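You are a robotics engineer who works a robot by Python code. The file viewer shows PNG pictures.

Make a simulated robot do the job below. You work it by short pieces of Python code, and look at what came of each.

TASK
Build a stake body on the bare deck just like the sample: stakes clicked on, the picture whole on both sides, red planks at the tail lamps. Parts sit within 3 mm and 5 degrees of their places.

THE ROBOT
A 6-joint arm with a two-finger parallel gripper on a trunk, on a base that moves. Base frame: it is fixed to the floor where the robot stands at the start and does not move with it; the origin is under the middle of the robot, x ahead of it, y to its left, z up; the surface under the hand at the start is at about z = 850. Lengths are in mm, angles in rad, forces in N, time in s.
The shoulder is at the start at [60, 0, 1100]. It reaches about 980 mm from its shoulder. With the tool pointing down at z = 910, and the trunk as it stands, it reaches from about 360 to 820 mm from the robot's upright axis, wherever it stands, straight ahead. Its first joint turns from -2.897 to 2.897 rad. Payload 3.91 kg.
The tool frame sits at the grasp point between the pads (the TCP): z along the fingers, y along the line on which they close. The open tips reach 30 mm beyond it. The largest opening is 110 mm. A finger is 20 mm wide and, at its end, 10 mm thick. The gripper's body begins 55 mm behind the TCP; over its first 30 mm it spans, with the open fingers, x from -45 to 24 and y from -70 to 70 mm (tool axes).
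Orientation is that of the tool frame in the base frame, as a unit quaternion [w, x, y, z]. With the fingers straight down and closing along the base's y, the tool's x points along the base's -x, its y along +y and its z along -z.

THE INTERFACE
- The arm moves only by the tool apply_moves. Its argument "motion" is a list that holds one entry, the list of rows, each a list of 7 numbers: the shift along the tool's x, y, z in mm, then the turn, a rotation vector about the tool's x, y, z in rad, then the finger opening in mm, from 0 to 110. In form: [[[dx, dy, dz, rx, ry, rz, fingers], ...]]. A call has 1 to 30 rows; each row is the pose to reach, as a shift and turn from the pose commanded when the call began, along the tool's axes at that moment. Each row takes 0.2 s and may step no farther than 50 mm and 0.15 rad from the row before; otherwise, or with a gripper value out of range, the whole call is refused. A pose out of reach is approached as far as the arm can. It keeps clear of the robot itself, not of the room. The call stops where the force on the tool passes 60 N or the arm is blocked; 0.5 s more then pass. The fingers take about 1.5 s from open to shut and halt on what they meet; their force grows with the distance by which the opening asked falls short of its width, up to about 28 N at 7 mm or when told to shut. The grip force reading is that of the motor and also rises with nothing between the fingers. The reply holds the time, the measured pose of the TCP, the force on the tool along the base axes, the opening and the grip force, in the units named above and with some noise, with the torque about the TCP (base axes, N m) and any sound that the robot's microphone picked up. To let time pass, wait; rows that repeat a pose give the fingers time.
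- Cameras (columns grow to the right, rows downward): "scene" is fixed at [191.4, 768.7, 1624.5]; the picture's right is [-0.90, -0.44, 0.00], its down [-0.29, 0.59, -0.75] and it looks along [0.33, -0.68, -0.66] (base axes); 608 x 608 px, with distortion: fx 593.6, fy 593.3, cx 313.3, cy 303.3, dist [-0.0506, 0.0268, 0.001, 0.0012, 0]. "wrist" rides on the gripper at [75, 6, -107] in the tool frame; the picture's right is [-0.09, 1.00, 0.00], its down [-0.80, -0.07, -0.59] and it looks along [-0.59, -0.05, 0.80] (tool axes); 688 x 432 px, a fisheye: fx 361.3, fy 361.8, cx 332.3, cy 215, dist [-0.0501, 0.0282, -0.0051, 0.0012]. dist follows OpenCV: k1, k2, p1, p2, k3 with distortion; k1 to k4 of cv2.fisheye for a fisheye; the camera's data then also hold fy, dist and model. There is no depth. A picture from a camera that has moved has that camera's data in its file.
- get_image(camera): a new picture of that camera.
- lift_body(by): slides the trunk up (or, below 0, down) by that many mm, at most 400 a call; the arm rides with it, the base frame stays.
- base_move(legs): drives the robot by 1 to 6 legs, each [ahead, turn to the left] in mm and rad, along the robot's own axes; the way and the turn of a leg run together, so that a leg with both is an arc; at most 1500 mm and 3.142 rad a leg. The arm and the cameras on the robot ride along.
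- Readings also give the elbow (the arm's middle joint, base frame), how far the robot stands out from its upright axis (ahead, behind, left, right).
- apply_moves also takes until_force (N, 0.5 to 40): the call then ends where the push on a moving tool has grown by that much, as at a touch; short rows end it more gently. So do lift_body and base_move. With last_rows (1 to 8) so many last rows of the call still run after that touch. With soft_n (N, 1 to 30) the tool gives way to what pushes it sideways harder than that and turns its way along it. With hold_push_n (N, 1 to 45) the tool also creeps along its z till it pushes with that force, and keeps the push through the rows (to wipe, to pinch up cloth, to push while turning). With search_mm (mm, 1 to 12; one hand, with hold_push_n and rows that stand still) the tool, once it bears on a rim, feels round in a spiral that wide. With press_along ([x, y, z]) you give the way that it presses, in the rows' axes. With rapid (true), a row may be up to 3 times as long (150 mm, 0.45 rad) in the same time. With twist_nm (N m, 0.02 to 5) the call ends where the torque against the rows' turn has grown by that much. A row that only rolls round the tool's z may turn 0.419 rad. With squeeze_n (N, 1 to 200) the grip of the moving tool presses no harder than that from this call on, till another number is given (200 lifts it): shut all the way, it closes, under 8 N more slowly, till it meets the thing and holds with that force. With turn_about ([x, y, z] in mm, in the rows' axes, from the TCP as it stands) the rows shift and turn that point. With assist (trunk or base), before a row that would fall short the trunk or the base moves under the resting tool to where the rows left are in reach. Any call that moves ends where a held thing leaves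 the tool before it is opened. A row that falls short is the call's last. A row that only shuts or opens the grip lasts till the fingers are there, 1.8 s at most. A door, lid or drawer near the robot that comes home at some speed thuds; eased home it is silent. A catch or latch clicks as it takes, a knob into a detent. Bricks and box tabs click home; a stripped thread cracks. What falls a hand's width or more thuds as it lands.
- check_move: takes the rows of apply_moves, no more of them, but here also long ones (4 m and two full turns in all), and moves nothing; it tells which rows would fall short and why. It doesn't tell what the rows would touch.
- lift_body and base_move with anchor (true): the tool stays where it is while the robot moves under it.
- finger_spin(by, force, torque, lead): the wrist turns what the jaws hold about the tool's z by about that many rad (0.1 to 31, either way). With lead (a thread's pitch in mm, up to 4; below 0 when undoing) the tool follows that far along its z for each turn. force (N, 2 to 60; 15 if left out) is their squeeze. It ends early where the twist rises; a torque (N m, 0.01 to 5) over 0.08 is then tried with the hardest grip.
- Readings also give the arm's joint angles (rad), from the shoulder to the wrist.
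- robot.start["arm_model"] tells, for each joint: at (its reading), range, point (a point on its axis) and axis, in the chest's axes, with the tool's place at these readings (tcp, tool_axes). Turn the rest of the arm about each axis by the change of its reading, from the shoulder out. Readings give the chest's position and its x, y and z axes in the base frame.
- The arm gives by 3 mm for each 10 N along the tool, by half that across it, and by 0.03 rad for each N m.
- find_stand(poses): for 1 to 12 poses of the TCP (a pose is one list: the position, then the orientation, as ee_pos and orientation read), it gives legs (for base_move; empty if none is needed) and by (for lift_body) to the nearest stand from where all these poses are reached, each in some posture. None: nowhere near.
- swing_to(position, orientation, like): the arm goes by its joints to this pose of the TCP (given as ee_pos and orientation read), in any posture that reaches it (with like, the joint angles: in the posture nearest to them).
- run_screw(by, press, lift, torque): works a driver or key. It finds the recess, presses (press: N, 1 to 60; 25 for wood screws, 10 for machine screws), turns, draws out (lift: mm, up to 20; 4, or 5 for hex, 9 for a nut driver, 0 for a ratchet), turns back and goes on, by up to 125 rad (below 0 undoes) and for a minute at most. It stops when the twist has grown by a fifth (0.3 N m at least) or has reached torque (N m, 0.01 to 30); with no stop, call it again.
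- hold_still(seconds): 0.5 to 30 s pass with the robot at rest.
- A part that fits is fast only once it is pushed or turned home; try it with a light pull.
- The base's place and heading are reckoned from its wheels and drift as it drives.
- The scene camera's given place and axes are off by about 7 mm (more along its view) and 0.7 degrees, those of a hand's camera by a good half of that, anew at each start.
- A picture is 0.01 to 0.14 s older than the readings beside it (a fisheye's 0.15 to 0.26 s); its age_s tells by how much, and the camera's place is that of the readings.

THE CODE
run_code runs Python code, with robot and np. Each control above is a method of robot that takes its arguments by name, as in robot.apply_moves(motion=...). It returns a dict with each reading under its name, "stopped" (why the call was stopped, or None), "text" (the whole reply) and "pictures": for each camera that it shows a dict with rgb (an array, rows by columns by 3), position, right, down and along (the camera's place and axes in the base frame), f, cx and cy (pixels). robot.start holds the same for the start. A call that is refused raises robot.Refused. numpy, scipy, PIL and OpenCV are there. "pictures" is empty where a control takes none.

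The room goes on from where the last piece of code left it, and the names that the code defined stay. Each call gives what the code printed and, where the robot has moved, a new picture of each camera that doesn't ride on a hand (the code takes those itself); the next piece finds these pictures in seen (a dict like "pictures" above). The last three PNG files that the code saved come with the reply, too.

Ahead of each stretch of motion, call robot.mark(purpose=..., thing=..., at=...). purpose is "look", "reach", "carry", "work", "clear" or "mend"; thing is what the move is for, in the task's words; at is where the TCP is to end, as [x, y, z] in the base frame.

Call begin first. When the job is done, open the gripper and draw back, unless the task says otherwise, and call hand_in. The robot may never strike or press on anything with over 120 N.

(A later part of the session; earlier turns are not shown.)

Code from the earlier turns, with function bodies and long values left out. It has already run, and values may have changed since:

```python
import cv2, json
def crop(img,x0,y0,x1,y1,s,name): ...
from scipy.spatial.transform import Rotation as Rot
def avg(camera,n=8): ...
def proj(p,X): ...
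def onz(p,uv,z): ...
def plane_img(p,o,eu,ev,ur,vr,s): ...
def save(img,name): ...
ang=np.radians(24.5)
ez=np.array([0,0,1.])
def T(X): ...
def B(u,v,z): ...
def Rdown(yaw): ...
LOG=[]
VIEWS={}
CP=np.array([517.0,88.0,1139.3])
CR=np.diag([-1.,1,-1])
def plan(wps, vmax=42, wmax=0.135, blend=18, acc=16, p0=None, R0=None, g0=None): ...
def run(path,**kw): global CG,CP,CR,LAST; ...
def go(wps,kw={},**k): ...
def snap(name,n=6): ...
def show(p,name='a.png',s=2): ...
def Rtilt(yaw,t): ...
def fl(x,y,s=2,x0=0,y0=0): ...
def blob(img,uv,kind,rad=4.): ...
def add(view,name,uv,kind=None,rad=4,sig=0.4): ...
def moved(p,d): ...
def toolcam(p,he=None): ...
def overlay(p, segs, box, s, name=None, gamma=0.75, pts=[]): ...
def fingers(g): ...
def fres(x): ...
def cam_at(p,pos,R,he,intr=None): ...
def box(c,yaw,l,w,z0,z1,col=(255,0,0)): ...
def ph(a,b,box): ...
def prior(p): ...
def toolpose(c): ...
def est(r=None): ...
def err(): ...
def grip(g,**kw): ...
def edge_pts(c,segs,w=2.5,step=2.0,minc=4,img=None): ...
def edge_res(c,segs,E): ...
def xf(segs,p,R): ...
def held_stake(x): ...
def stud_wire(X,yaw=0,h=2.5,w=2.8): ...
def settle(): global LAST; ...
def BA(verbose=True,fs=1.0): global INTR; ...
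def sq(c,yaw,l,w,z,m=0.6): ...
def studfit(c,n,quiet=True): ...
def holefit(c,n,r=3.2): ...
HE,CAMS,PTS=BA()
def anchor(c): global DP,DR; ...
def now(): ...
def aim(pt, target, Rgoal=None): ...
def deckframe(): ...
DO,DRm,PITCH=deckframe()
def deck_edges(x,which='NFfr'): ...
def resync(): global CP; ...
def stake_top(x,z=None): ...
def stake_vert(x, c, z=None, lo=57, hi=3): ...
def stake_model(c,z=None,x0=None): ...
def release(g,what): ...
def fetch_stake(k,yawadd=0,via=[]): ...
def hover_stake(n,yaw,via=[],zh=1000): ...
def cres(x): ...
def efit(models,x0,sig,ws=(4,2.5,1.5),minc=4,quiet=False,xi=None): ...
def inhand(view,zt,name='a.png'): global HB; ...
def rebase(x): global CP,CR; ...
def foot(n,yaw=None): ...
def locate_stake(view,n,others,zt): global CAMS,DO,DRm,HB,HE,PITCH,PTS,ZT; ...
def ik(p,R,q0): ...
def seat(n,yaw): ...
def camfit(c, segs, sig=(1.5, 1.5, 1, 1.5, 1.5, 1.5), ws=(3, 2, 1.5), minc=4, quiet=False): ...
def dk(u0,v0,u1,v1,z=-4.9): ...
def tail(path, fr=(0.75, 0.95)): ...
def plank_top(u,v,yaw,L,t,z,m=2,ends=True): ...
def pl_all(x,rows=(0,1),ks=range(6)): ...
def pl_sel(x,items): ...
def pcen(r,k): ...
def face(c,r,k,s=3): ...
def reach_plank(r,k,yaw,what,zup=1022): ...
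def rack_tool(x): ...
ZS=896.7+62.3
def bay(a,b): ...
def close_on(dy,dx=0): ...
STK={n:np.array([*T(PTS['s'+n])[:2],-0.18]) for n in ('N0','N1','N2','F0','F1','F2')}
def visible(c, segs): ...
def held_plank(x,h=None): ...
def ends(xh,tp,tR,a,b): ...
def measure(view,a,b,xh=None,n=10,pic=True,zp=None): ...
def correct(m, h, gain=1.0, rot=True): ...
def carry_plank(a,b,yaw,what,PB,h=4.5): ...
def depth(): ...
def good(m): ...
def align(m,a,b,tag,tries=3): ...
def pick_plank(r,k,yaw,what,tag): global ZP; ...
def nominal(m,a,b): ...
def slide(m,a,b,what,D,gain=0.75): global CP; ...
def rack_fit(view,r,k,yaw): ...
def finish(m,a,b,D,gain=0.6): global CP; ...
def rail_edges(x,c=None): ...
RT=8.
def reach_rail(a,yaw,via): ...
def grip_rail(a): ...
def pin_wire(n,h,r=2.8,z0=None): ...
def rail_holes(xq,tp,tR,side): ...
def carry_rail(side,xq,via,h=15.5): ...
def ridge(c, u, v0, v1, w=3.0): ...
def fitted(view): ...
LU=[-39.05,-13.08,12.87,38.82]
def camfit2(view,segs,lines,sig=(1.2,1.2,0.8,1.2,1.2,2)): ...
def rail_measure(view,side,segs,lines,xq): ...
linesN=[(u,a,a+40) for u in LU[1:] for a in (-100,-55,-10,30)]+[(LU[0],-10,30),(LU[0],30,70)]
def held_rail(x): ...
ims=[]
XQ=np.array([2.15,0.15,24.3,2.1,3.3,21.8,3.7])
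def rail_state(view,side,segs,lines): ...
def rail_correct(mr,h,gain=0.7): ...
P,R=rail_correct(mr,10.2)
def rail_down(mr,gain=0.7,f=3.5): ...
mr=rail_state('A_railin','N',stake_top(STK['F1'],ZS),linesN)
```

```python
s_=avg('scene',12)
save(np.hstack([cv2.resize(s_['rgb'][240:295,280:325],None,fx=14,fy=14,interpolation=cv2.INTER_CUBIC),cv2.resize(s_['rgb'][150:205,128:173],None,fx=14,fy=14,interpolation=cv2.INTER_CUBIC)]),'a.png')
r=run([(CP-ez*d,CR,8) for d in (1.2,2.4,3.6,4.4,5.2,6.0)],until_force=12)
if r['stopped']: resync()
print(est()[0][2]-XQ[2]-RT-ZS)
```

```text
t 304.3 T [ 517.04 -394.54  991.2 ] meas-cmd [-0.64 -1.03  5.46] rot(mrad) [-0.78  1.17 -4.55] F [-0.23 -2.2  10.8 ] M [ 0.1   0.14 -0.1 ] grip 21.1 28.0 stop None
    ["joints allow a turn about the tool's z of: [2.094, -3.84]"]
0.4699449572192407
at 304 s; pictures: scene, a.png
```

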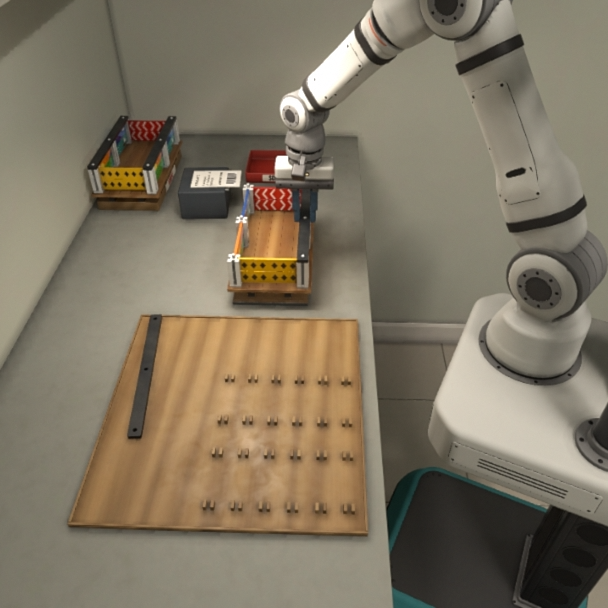

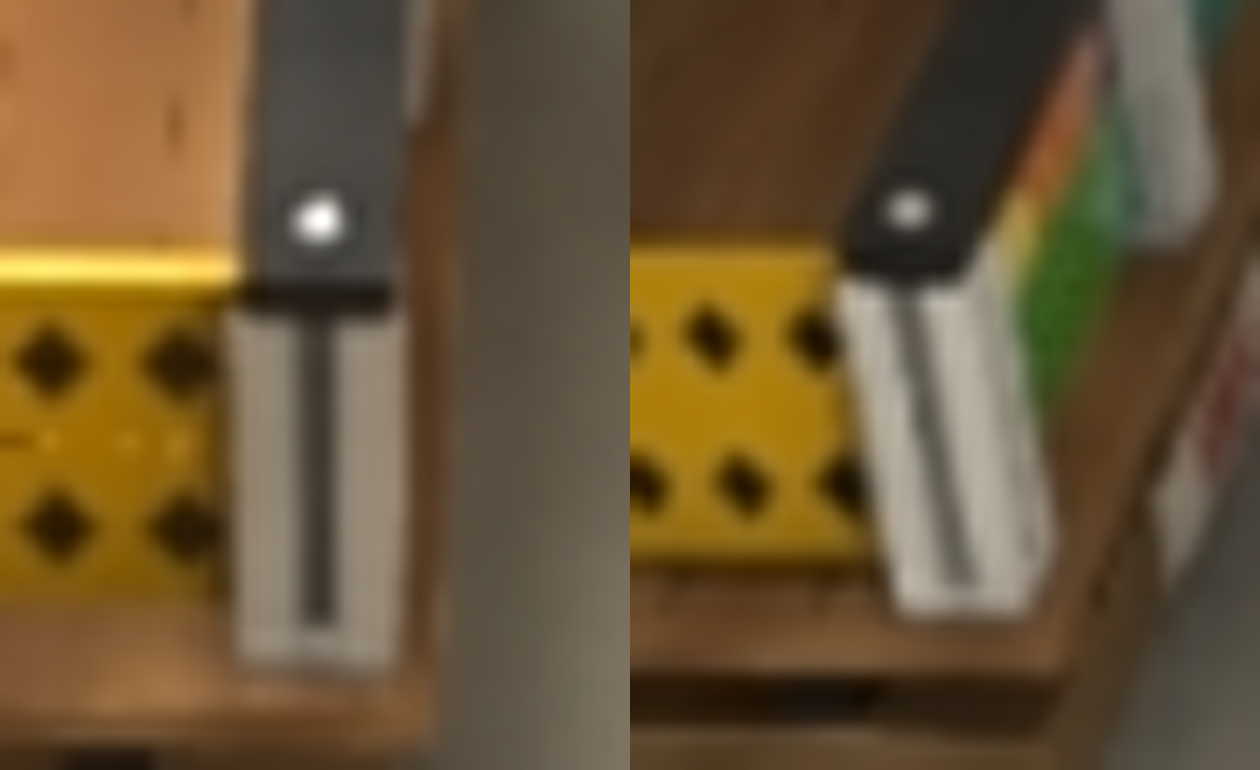

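```python
robot.mark(purpose='clear',thing='top rail',at=(CP+ez*45).tolist())
P=CP+ez*4.2
run([(P,CR,8),(P,CR,38)])
Rg=Rdown(np.radians(-84.6))
reach_rail('B',-84.6,[(np.array([CP[0],CP[1],1030.]),CR),(B(735,-150,1025),Rg)])
p=snap('B_railpre',8); show(p)
```

```text
t 305.0 T [ 516.81 -393.11  990.4 ] meas-cmd [-0.87  0.4   0.46] rot(mrad) [ 0.9   2.26 -4.55] F [-0.65  0.51  0.9 ] M [-0.02  0.01  0.01] grip 38.1 0.1 stop None
    ["joints allow a turn about the tool's z of: [2.094, -3.84]"]
t 309.3 T [786.11 -67.69 890.7 ] meas-cmd [0.57 0.31 1.2 ] rot(mrad) [ 3.26  2.32 -2.74] F [-0.01  0.22 -0.8 ] M [0.01 0.   0.02] grip 38.1 0.1 stop None
    ["joints allow a turn about the tool's z of: [1.396, -4.363]"]
   est-cmd [ 0.22 -0.57  0.94] fk-cmd [-0.14 -1.46  0.68] rot [ 3.62  0.78 -3.24]
   hole in tool [ 2.49 -0.16 27.89] tips over board 5.9423511748570945
at 309 s; pictures: scene, a.png
```

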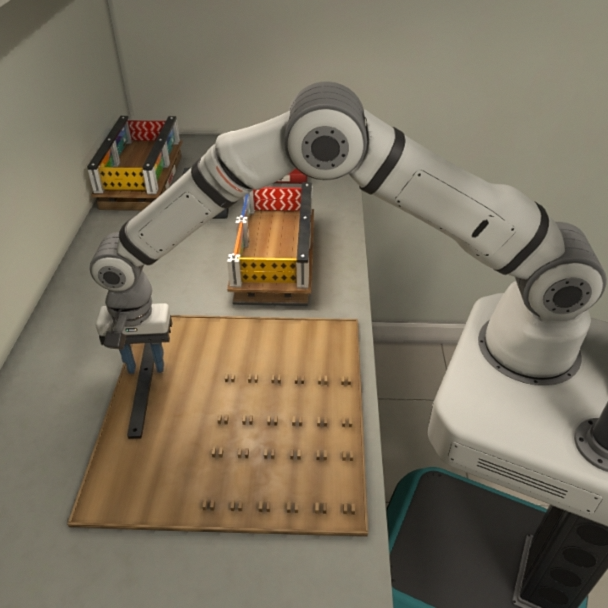

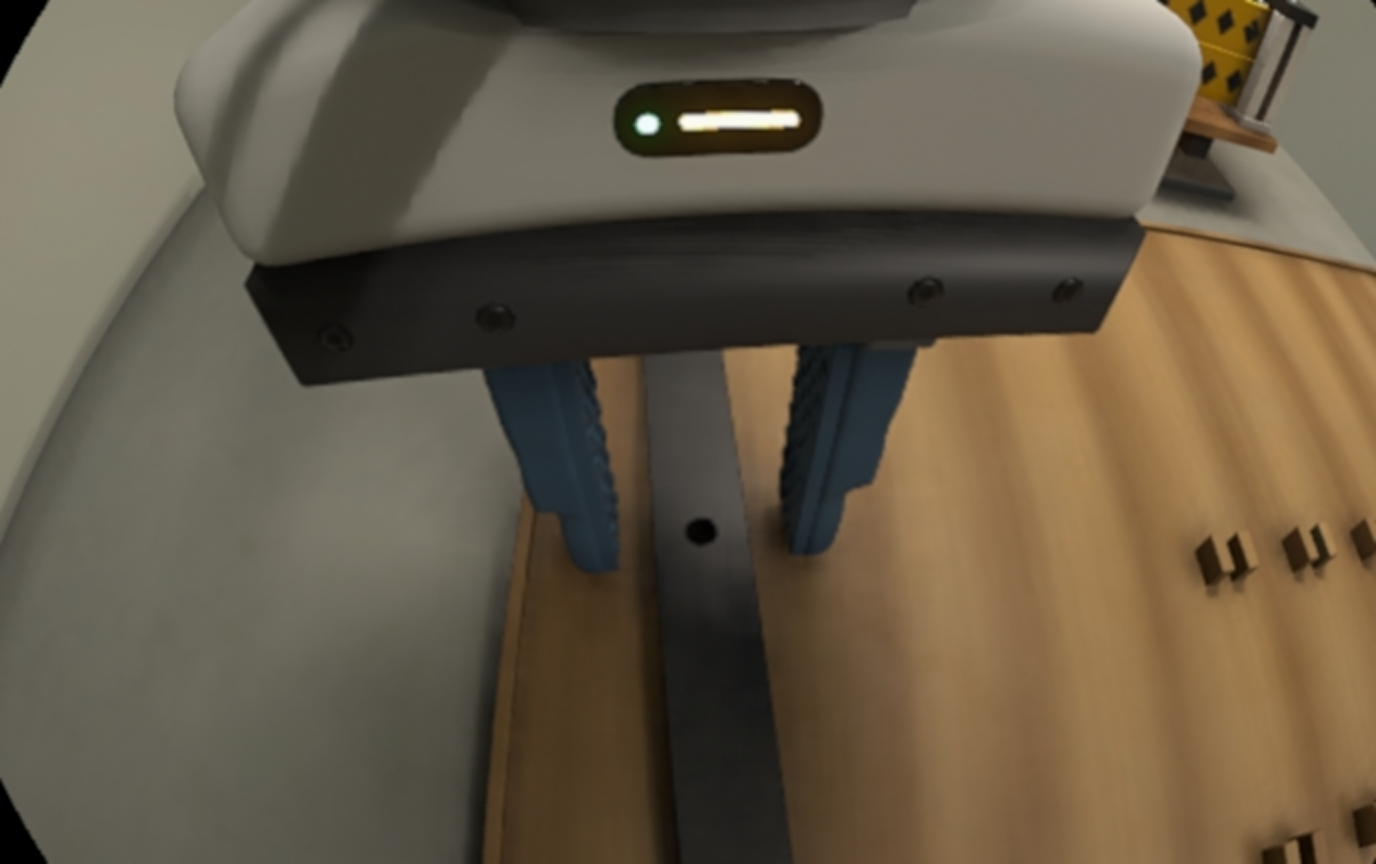

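```python
loc,w=grip_rail('B')
p=snap('B_railgrip',10)
xq,E=efit([(toolcam(p),held_rail)],[loc[0],0.15,loc[2],1,w[1],21.9,3.7],[2,.6,.3,4,1.5,.4,.3],ws=(3,2,1.2),minc=2)
overlay(toolcam(p),held_rail(xq),(290,170,430,432),4,'a.png',0.55,E[0])
```

```text
t 310.0 T [785.7  -67.61 886.6 ] meas-cmd [0.17 0.38 1.94] rot(mrad) [ 3.26  2.32 -2.74] F [-0.98 -0.21  2.1 ] M [ 0.01  0.08 -0.03] grip 38.2 0.4 stop None
    ["joints allow a turn about the tool's z of: [1.396, -4.363]"]
t 310.8 T [785.93 -67.61 886.7 ] meas-cmd [0.39 0.39 2.04] rot(mrad) [ 3.26  2.32 -2.74] F [-0.24 -0.77  0.  ] M [0.   0.01 0.03] grip 21.1 28.0 stop None
    ['mean force: [-0.6, -0.11, 1.22]', "joints allow a turn about the tool's z of: [1.396, -4.363]"]
   hole in tool [ 2.02 -0.41 23.75] tips over board 1.8069310373258531
fit [ 0.83  0.01 23.74 -0.77 -2.59 21.82  3.69] sd [0.2  0.04 0.3  0.72 1.48 0.07 0.08] n 172 med res 0.16
at 311 s; pictures: scene, a.png
```

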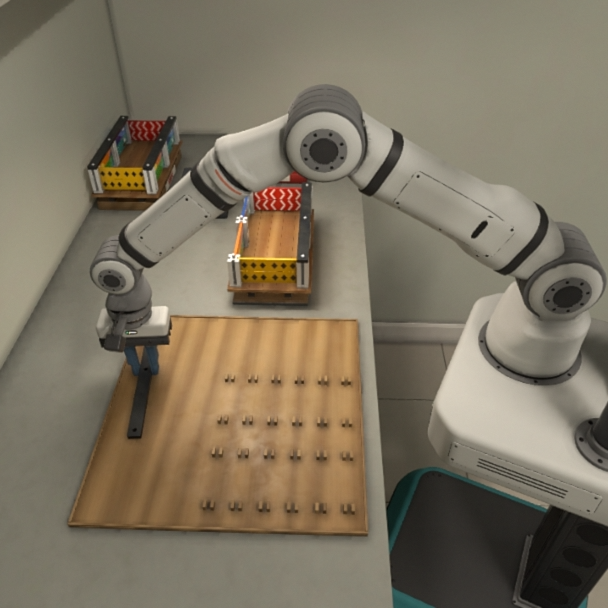

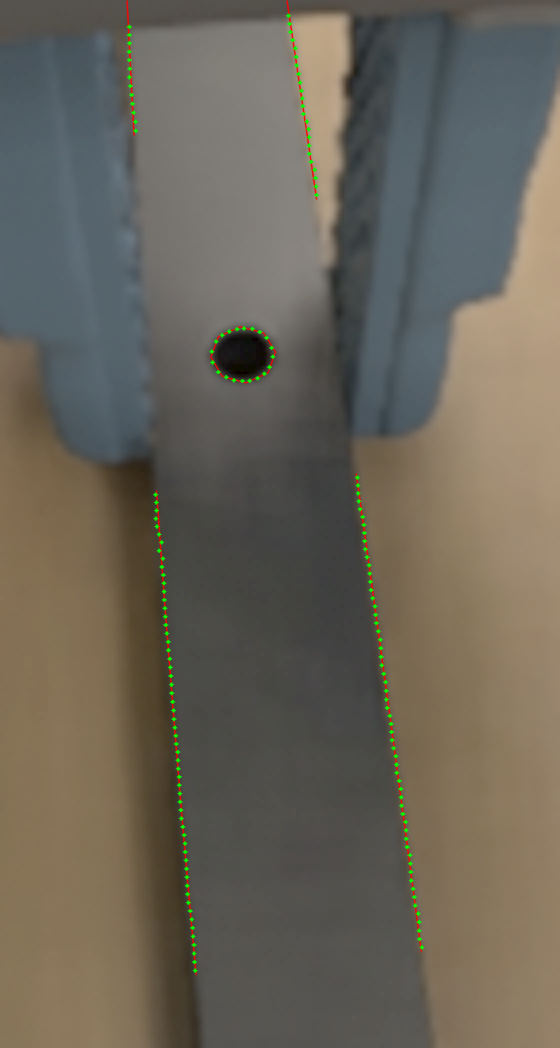

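```python
XQ=np.array([0.9,0.05,23.6,-0.7,-2.6,21.8,3.7])
carry_rail('F',XQ,[1024],h=13.5)
p=snap('B_railhov',12); show(p)
```

```text
t 315.2 T [ 645.65 -393.03 1006.3 ] meas-cmd [-1.32  0.4   2.2 ] rot(mrad) [-1.68 -1.08 -1.39] F [-0.21  0.98 -1.  ] M [-0.   -0.01  0.  ] grip 21.1 28.2 stop None
    ["joints allow a turn about the tool's z of: [1.92, -4.014]"]
t 315.7 T [ 645.74 -393.07 1006.3 ] meas-cmd [-1.23  0.36  2.2 ] rot(mrad) [-1.68 -1.08 -1.39] F [-0.22 -0.01 -0.4 ] M [ 0.   -0.02  0.03] grip 21.1 27.2 stop None
    ['mean force: [-0.15, -0.2, -0.67]']
   est-cmd [-1.05  0.12  2.03] fk-cmd [-0.87 -0.12  1.86] rot [-2.95 -1.92 -2.3 ]
at 316 s; pictures: scene, a.png
```

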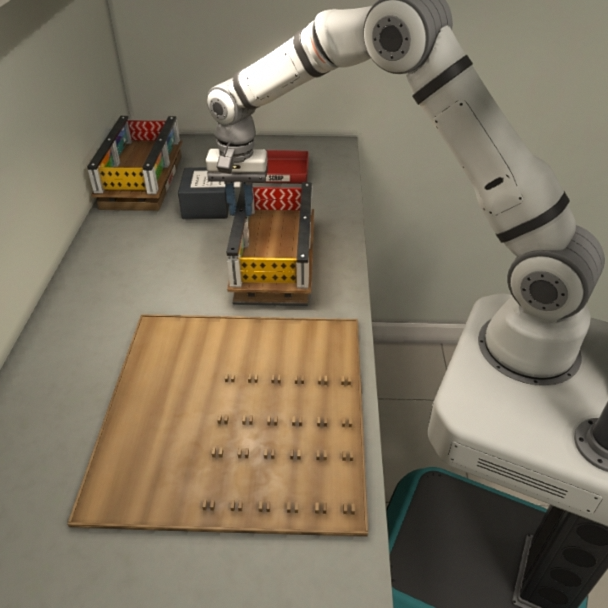

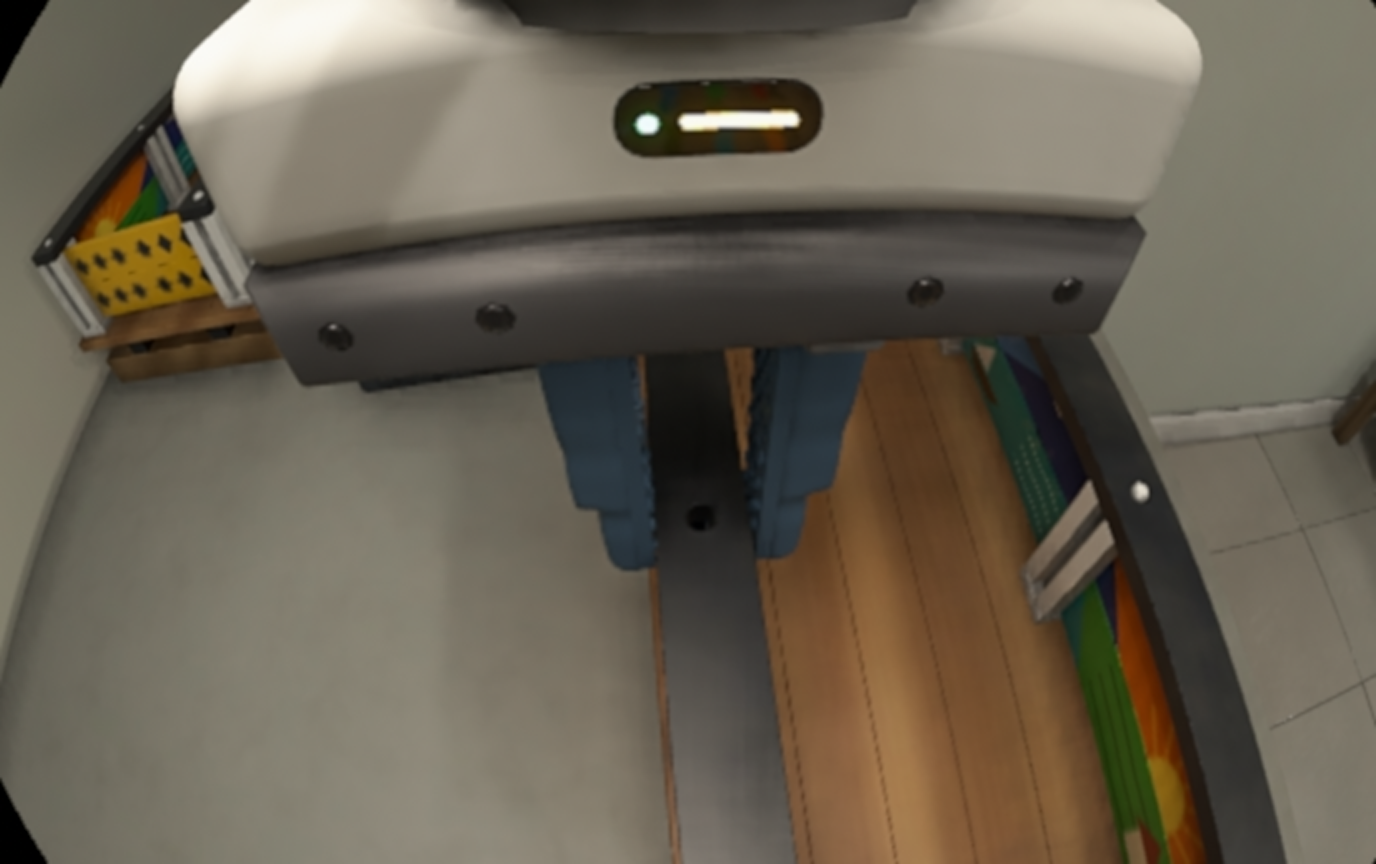

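```python
o=B(*STK['N1'][:2],ZS); Rk=Rot.from_rotvec([0,0,ang+np.radians(-0.18)]).as_matrix()
segsF=pin_wire('N1',8.2,2.7)+xf([((11,y,-4),(11,y,-54)) for y in (-11,-3.1,3.1,11)],o,Rk)
linesF=[(u,a,a+40) for u in LU[:3] for a in (-90,-50,-10,30)]+[(LU[3],-10,30),(LU[3],30,70)]
x2,E2=efit([(toolcam(p),held_rail)],XQ,[1,.4,.1,4,1,.4,.3],ws=(2,1.5,1.2),minc=2)
mr=rail_state('B_railhov','F',segsF,linesF)
overlay(mr['c'],segsF,(500,225,600,320),10,'b.png',0.8)
```

```text
fit [ 1.09 -0.03 23.6  -4.3  -2.55 21.8   3.58] sd [0.13 0.03 0.1  0.72 0.99 0.06 0.09] n 168 med res 0.21
cam [ 0.03  0.58 -1.07 -0.16 -0.54 -0.2 ] sd [0.11 0.17 0.22 1.1  1.09 0.61] lines [ 0.01 -0.   -0.01 -0.02  0.01  0.   -0.   -0.01 -0.08  0.11  0.   -0.    0.01  0.  ]
   holes - stake tops (along, across, up)
 [[ 0.08 -0.16 13.81]
 [ 0.1  -0.38 14.65]
 [ 0.08 -0.69 15.48]]
at 316 s; pictures: a.png, b.png
```

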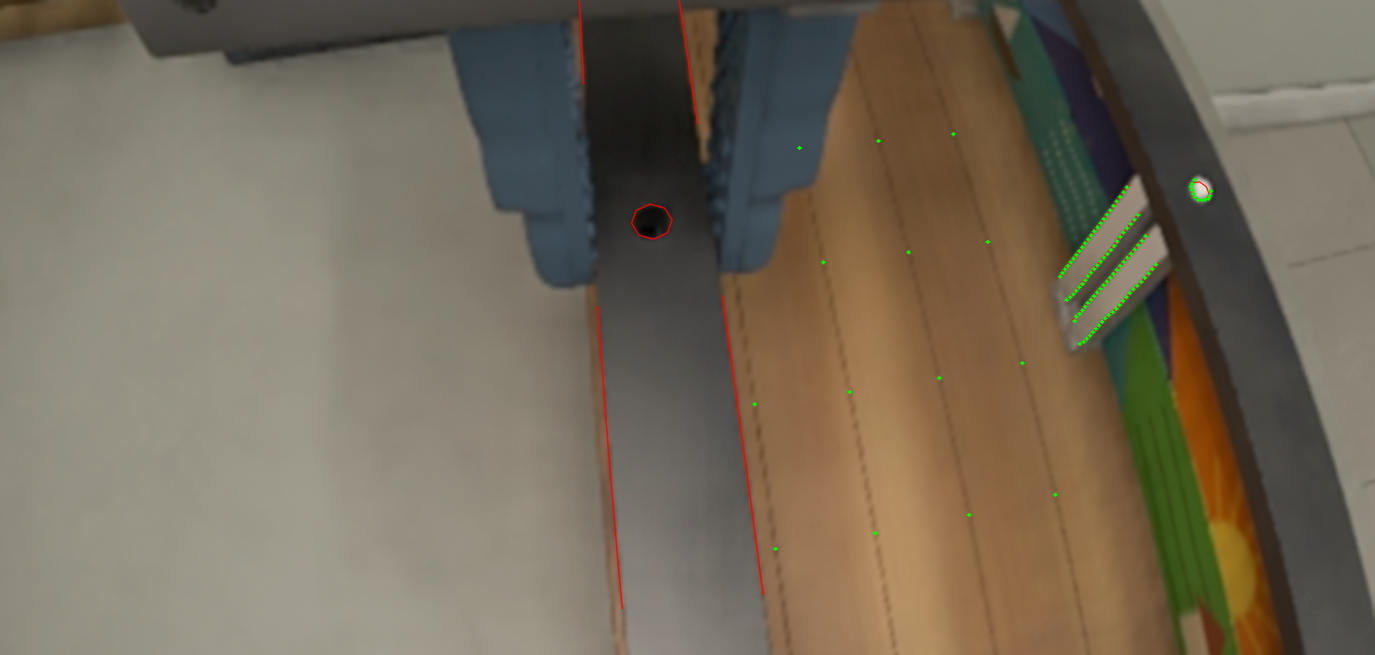

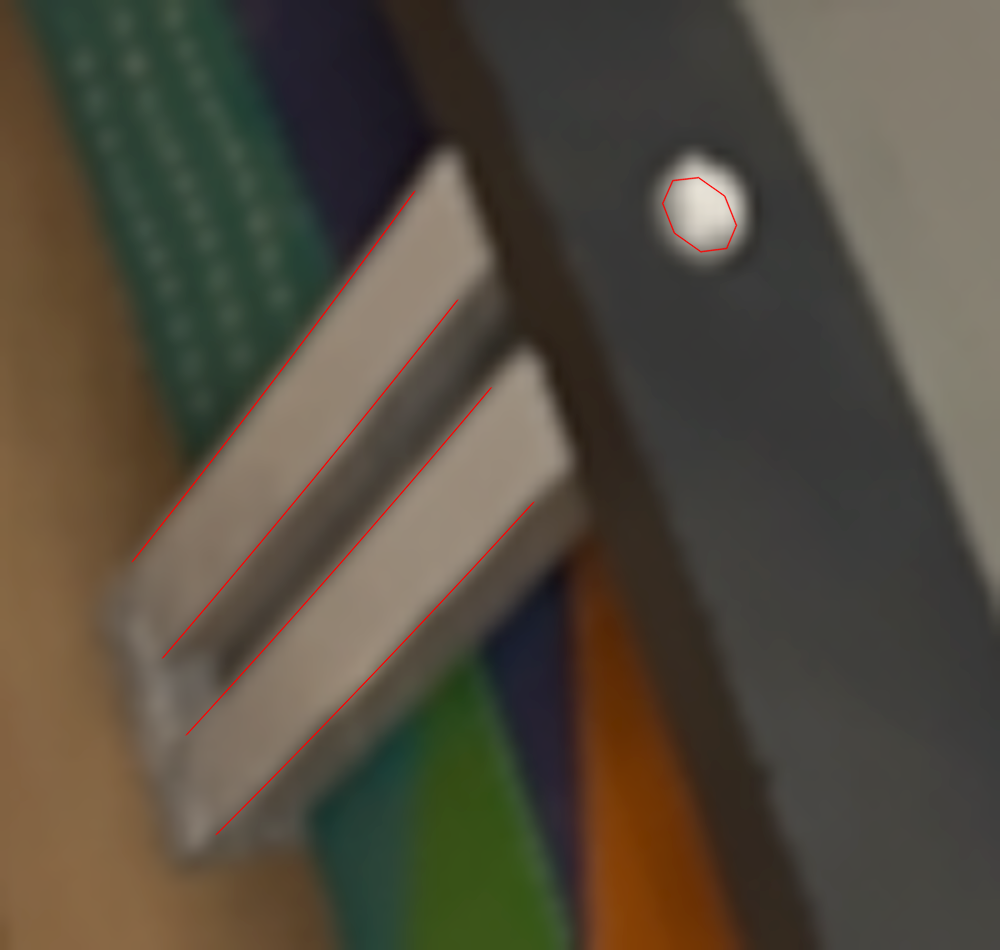

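```python
XQ=np.array([1.0,0.0,23.6,-3.0,-2.6,21.8,3.7])
linesF=[l for l in linesF if not(l[0]==LU[2] and l[1]==-90)]
mr=rail_state('B_railhov','F',segsF,linesF)
P,R=rail_correct(mr,10.8)
run([(CP+(P-CP)*k,R,8) for k in (0.55,0.9,1,1)]); err()
p=snap('B_raillow',10)
x2,E2=efit([(toolcam(p),held_rail)],XQ,[1,.4,.1,4,1,.4,.3],ws=(2,1.5,1.2),minc=2)
mr=rail_state('B_raillow','F',segsF,linesF)
```

```text
cam [ 0.02  0.47 -1.17 -0.25 -0.54 -0.7 ] sd [0.11 0.18 0.22 1.11 1.09 0.67] lines [ 0.03  0.05 -0.03 -0.02 -0.05 -0.04 -0.02 -0.    0.08 -0.01  0.01  0.01  0.02]
   holes - stake tops (along, across, up)
 [[ 0.09 -0.49 13.69]
 [ 0.11 -0.48 14.54]
 [ 0.09 -0.56 15.39]]
t 316.6 T [ 646.41 -394.26 1002.6 ] meas-cmd [-0.91 -0.61  2.24] rot(mrad) [-0.12  0.5  -2.64] F [ 0.16  0.59 -0.3 ] M [-0.01  0.04  0.01] grip 21.1 28.1 stop None
    ["joints allow a turn about the tool's z of: [1.92, -4.014]"]
   est-cmd [-1.   -0.13  1.99] fk-cmd [-1.08  0.36  1.73] rot [ 1.53 -0.16 -2.82]
fit [ 1.01 -0.02 23.6  -4.4  -2.56 21.81  3.46] sd [0.19 0.03 0.1  0.73 0.99 0.06 0.13] n 165 med res 0.21
cam [ 0.06  0.1  -0.61  0.02 -0.47 -0.05] sd [0.11 0.17 0.23 1.1  1.1  0.68] lines [ 0.01  0.   -0.01 -0.02 -0.08  0.01 -0.   -0.01  0.11  0.   -0.01  0.01 -0.  ]
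   holes - stake tops (along, across, up)
 [[ 0.14  0.   11.28]
 [ 0.16  0.07 10.87]
 [ 0.13  0.04 10.46]]
at 317 s; pictures: scene, a.png
```

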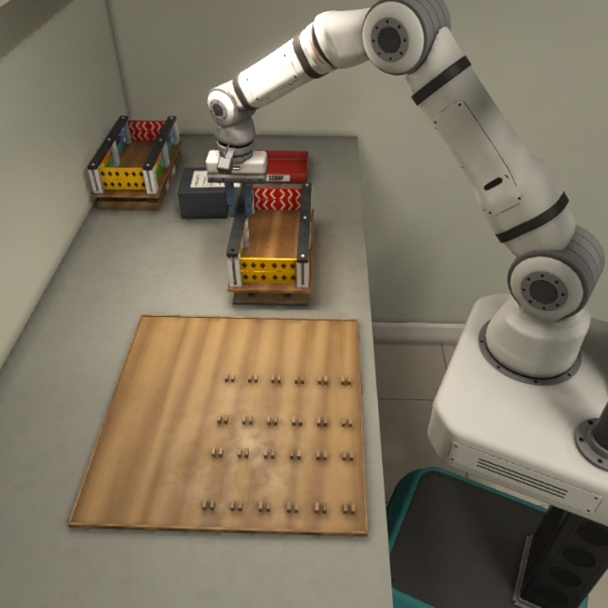

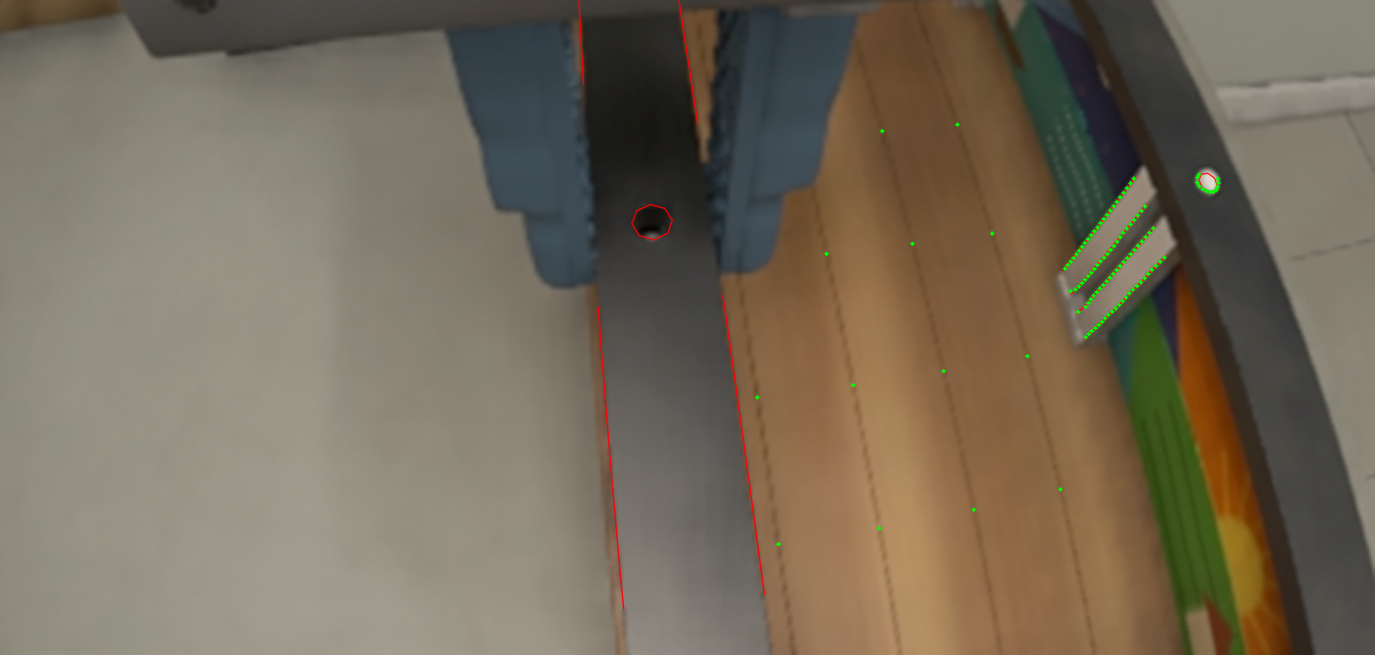

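```python
z=rail_down(mr)
snap('B_railin',10)
mr=rail_state('B_railin','F',segsF,linesF)
overlay(VIEWS['B_railin'],[],(320,225,385,300),8,'b.png',0.5)
```

```text
t 319.3 T [ 647.11 -395.13  991.2 ] meas-cmd [-0.18 -1.45  6.94] rot(mrad) [ 2.09  0.49 -2.53] F [ 0.02 -0.67  0.  ] M [-0.14  0.03 -0.03] grip 21.1 27.8 stop stopped in row 11: the force on the tool changed by as much as was asked; the commanded pose now lies on the row's line, as far along as the tool got
    ["joints allow a turn about the tool's z of: [1.92, -4.014]", "stopped in row 11: the force on the tool changed by as much as was asked; the commanded pose now lies on the row's line, as far along as the tool got"]
   rail underside over stake tops 0.9787831064037391
cam [-0.58  0.87 -0.58  0.07 -0.25  0.29] sd [0.09 0.16 0.22 1.1  1.09 0.68] lines [ 0.02  0.01 -0.01 -0.02 -0.07  0.02  0.   -0.01  0.02  0.01 -0.    0.02  0.01]
   holes - stake tops (along, across, up)
 [[-0.6   0.04  0.16]
 [-0.58  0.06  0.22]
 [-0.6  -0.01  0.28]]
at 319 s; pictures: scene, a.png, b.png
```

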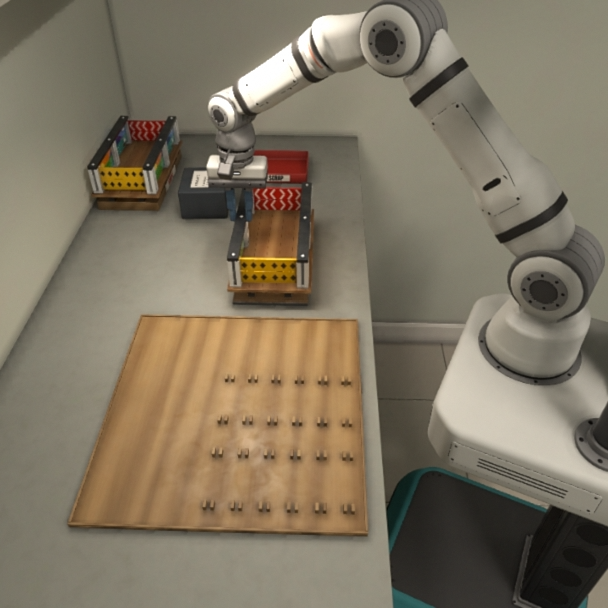

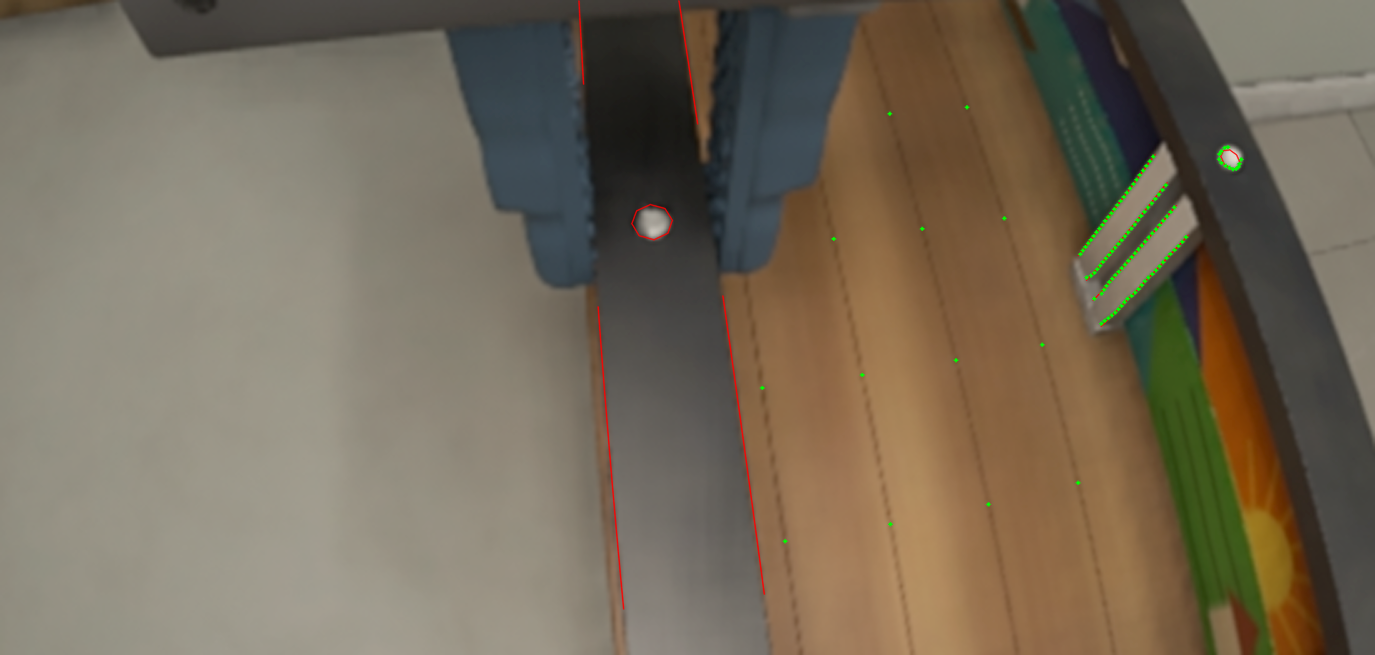

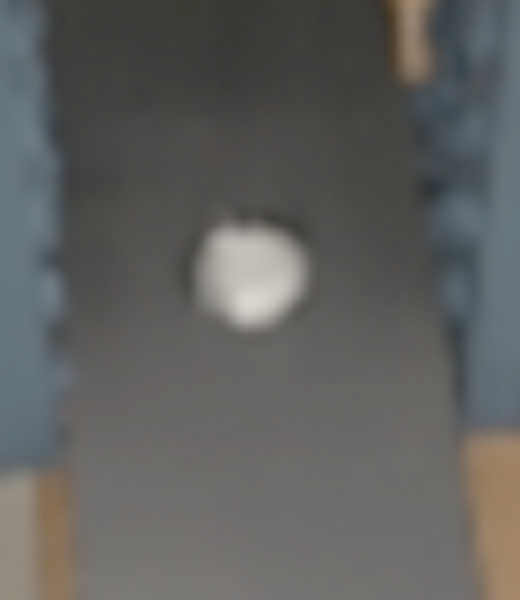

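```python
r=run([(CP-ez*d,CR,8) for d in (1.3,2.6,3.8,4.8)],until_force=10)
if r['stopped']: resync()
print(est()[0][2]-XQ[2]-RT-ZS)
F=B(430,-385,1055); Rf=Rtilt(0,np.radians(12))
robot.mark(purpose='clear',thing='finished stake body',at=F.tolist())
P=np.array([CP[0],CP[1],est()[0][2]-1.2]) if r['force'][2]>3 else CP
run([(P,CR,8),(P,CR,40)])
path=plan([(CP+ez*55,CR,40),(F,Rf,40)],blend=18)
path=[(p,R,40 if i<3 else 110) for i,(p,R,g) in enumerate(path)]
run(tail(path))
p=snap('final',14); show(p)
s_=avg('scene',16); crop(s_['rgb'],80,110,330,315,5,'b.png')
```

```text
t 320.2 T [ 647.07 -395.22  991.2 ] meas-cmd [-0.23 -1.54  4.42] rot(mrad) [ 2.09  0.49 -2.53] F [-0.15  0.4   7.  ] M [0.08 0.07 0.  ] grip 21.1 27.8 stop None
    ["joints allow a turn about the tool's z of: [1.92, -4.014]"]
0.6936801371233514
t 321.1 T [ 646.97 -393.75  990.1 ] meas-cmd [-0.32 -0.07  0.01] rot(mrad) [ 2.09  0.49 -2.53] F [ 0.16 -0.84  0.  ] M [-0.01  0.02 -0.01] grip 40.1 0.1 stop None
    ["joints allow a turn about the tool's z of: [1.92, -4.014]"]
t 324.9 T [ 429.8  -385.11 1053.8 ] meas-cmd [-0.2  -0.11 -1.2 ] rot(mrad) [-0.07  0.34 -2.06] F [0.48 0.33 0.1 ] M [ 0.01 -0.03 -0.02] grip 109.8 0.0 stop None
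    ["joints allow a turn about the tool's z of: [4.014, -1.92]"]
at 325 s; pictures: scene, a.png, b.png
```

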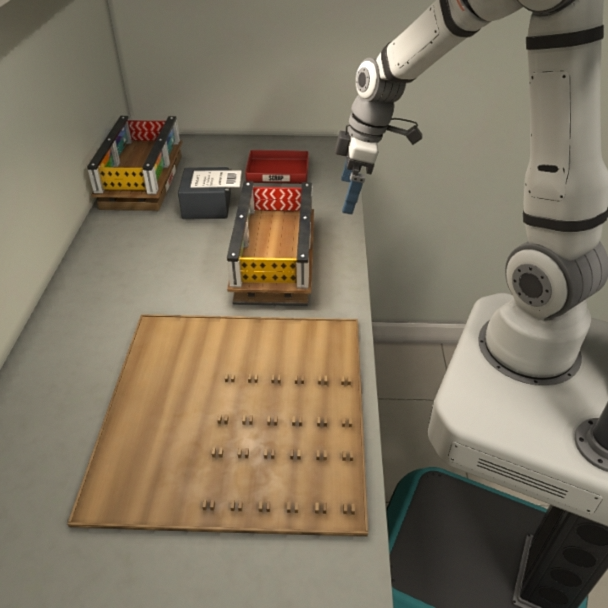

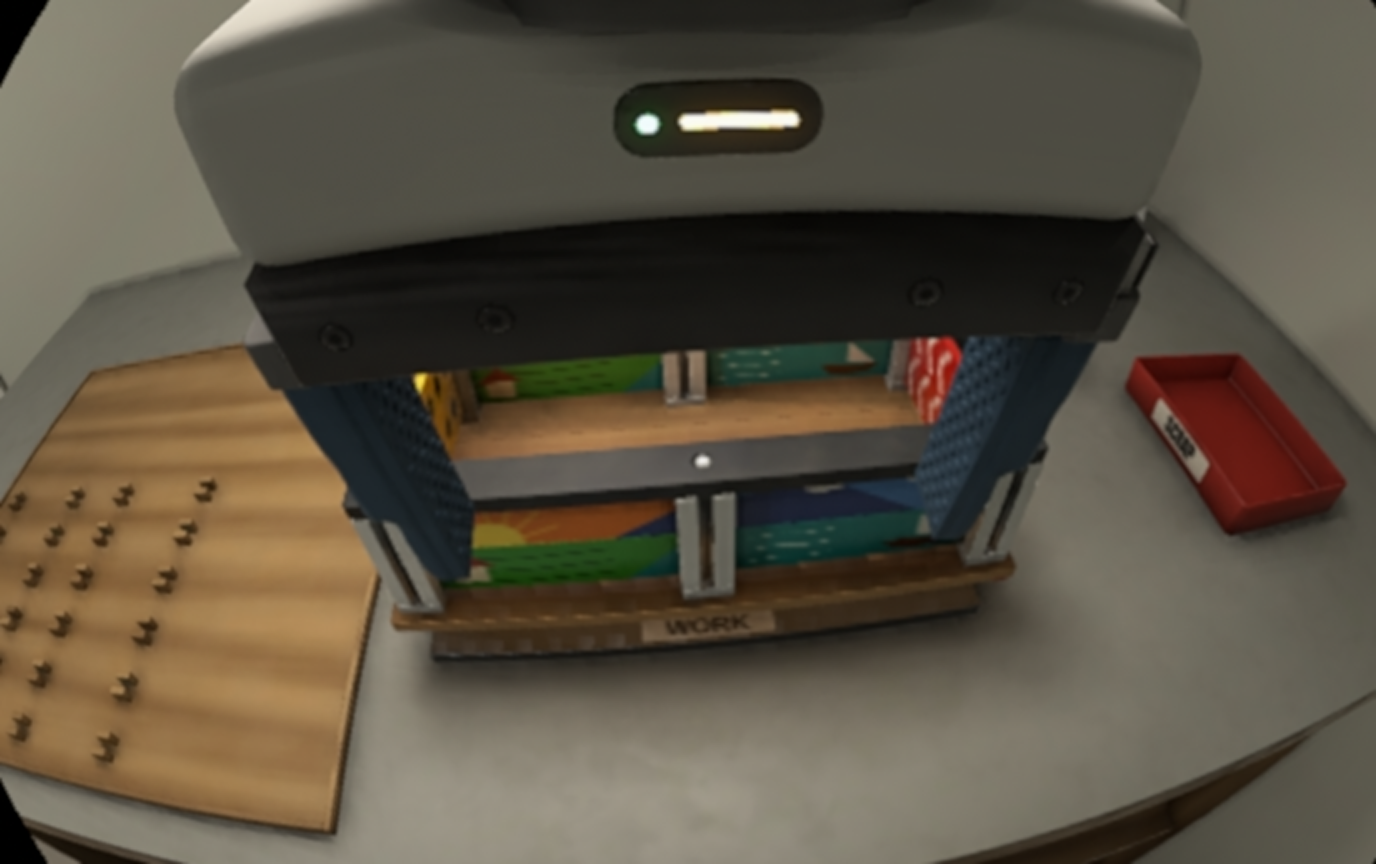

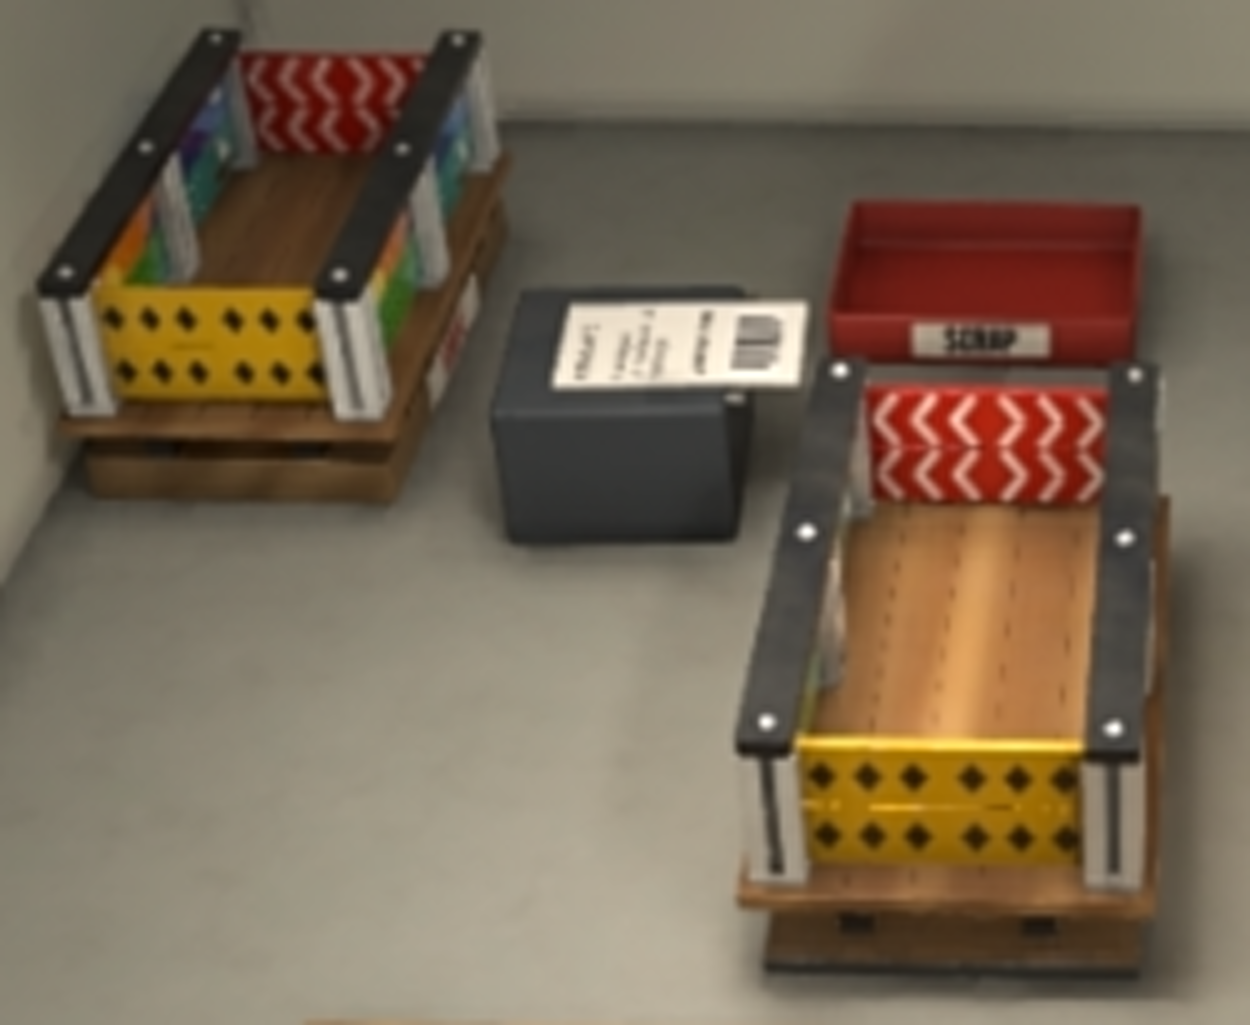

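```python
cs_=dict(CAMS['scene']); cs_['rgb']=s_['rgb']
for n in STK:
    X=B(*STK[n][:2],ZS+8); uv=blob(s_['rgb'],proj(cs_,X),'b',2.2); print(n,T(onz(cs_,uv,X[2])[0]-X)[:2])
print([(l['r']['time_s'],x) for l in LOG for x in l['r']['text'].split('\n') if x.startswith('heard')])
print(max(np.linalg.norm(l['r']['force']) for l in LOG))
```

```text
N0 [-0.33 -0.84]
N1 [-0.11 -0.87]
N2 [-0.17 -2.39]
F0 [-0.2  -1.23]
F1 [-0.27 -1.71]
F2 [ 0.06 -2.49]
[(23.0, 'heard: snap'), (38.1, 'heard: snap'), (52.7, 'heard: snap'), (67.4, 'heard: snap'), (84.8, 'heard: snap'), (101.3, 'heard: snap')]
11.02451813005902
at 325 s; pictures: none, as the robot has not moved
```

Request:
hand_in()

```text
Handed in.
```

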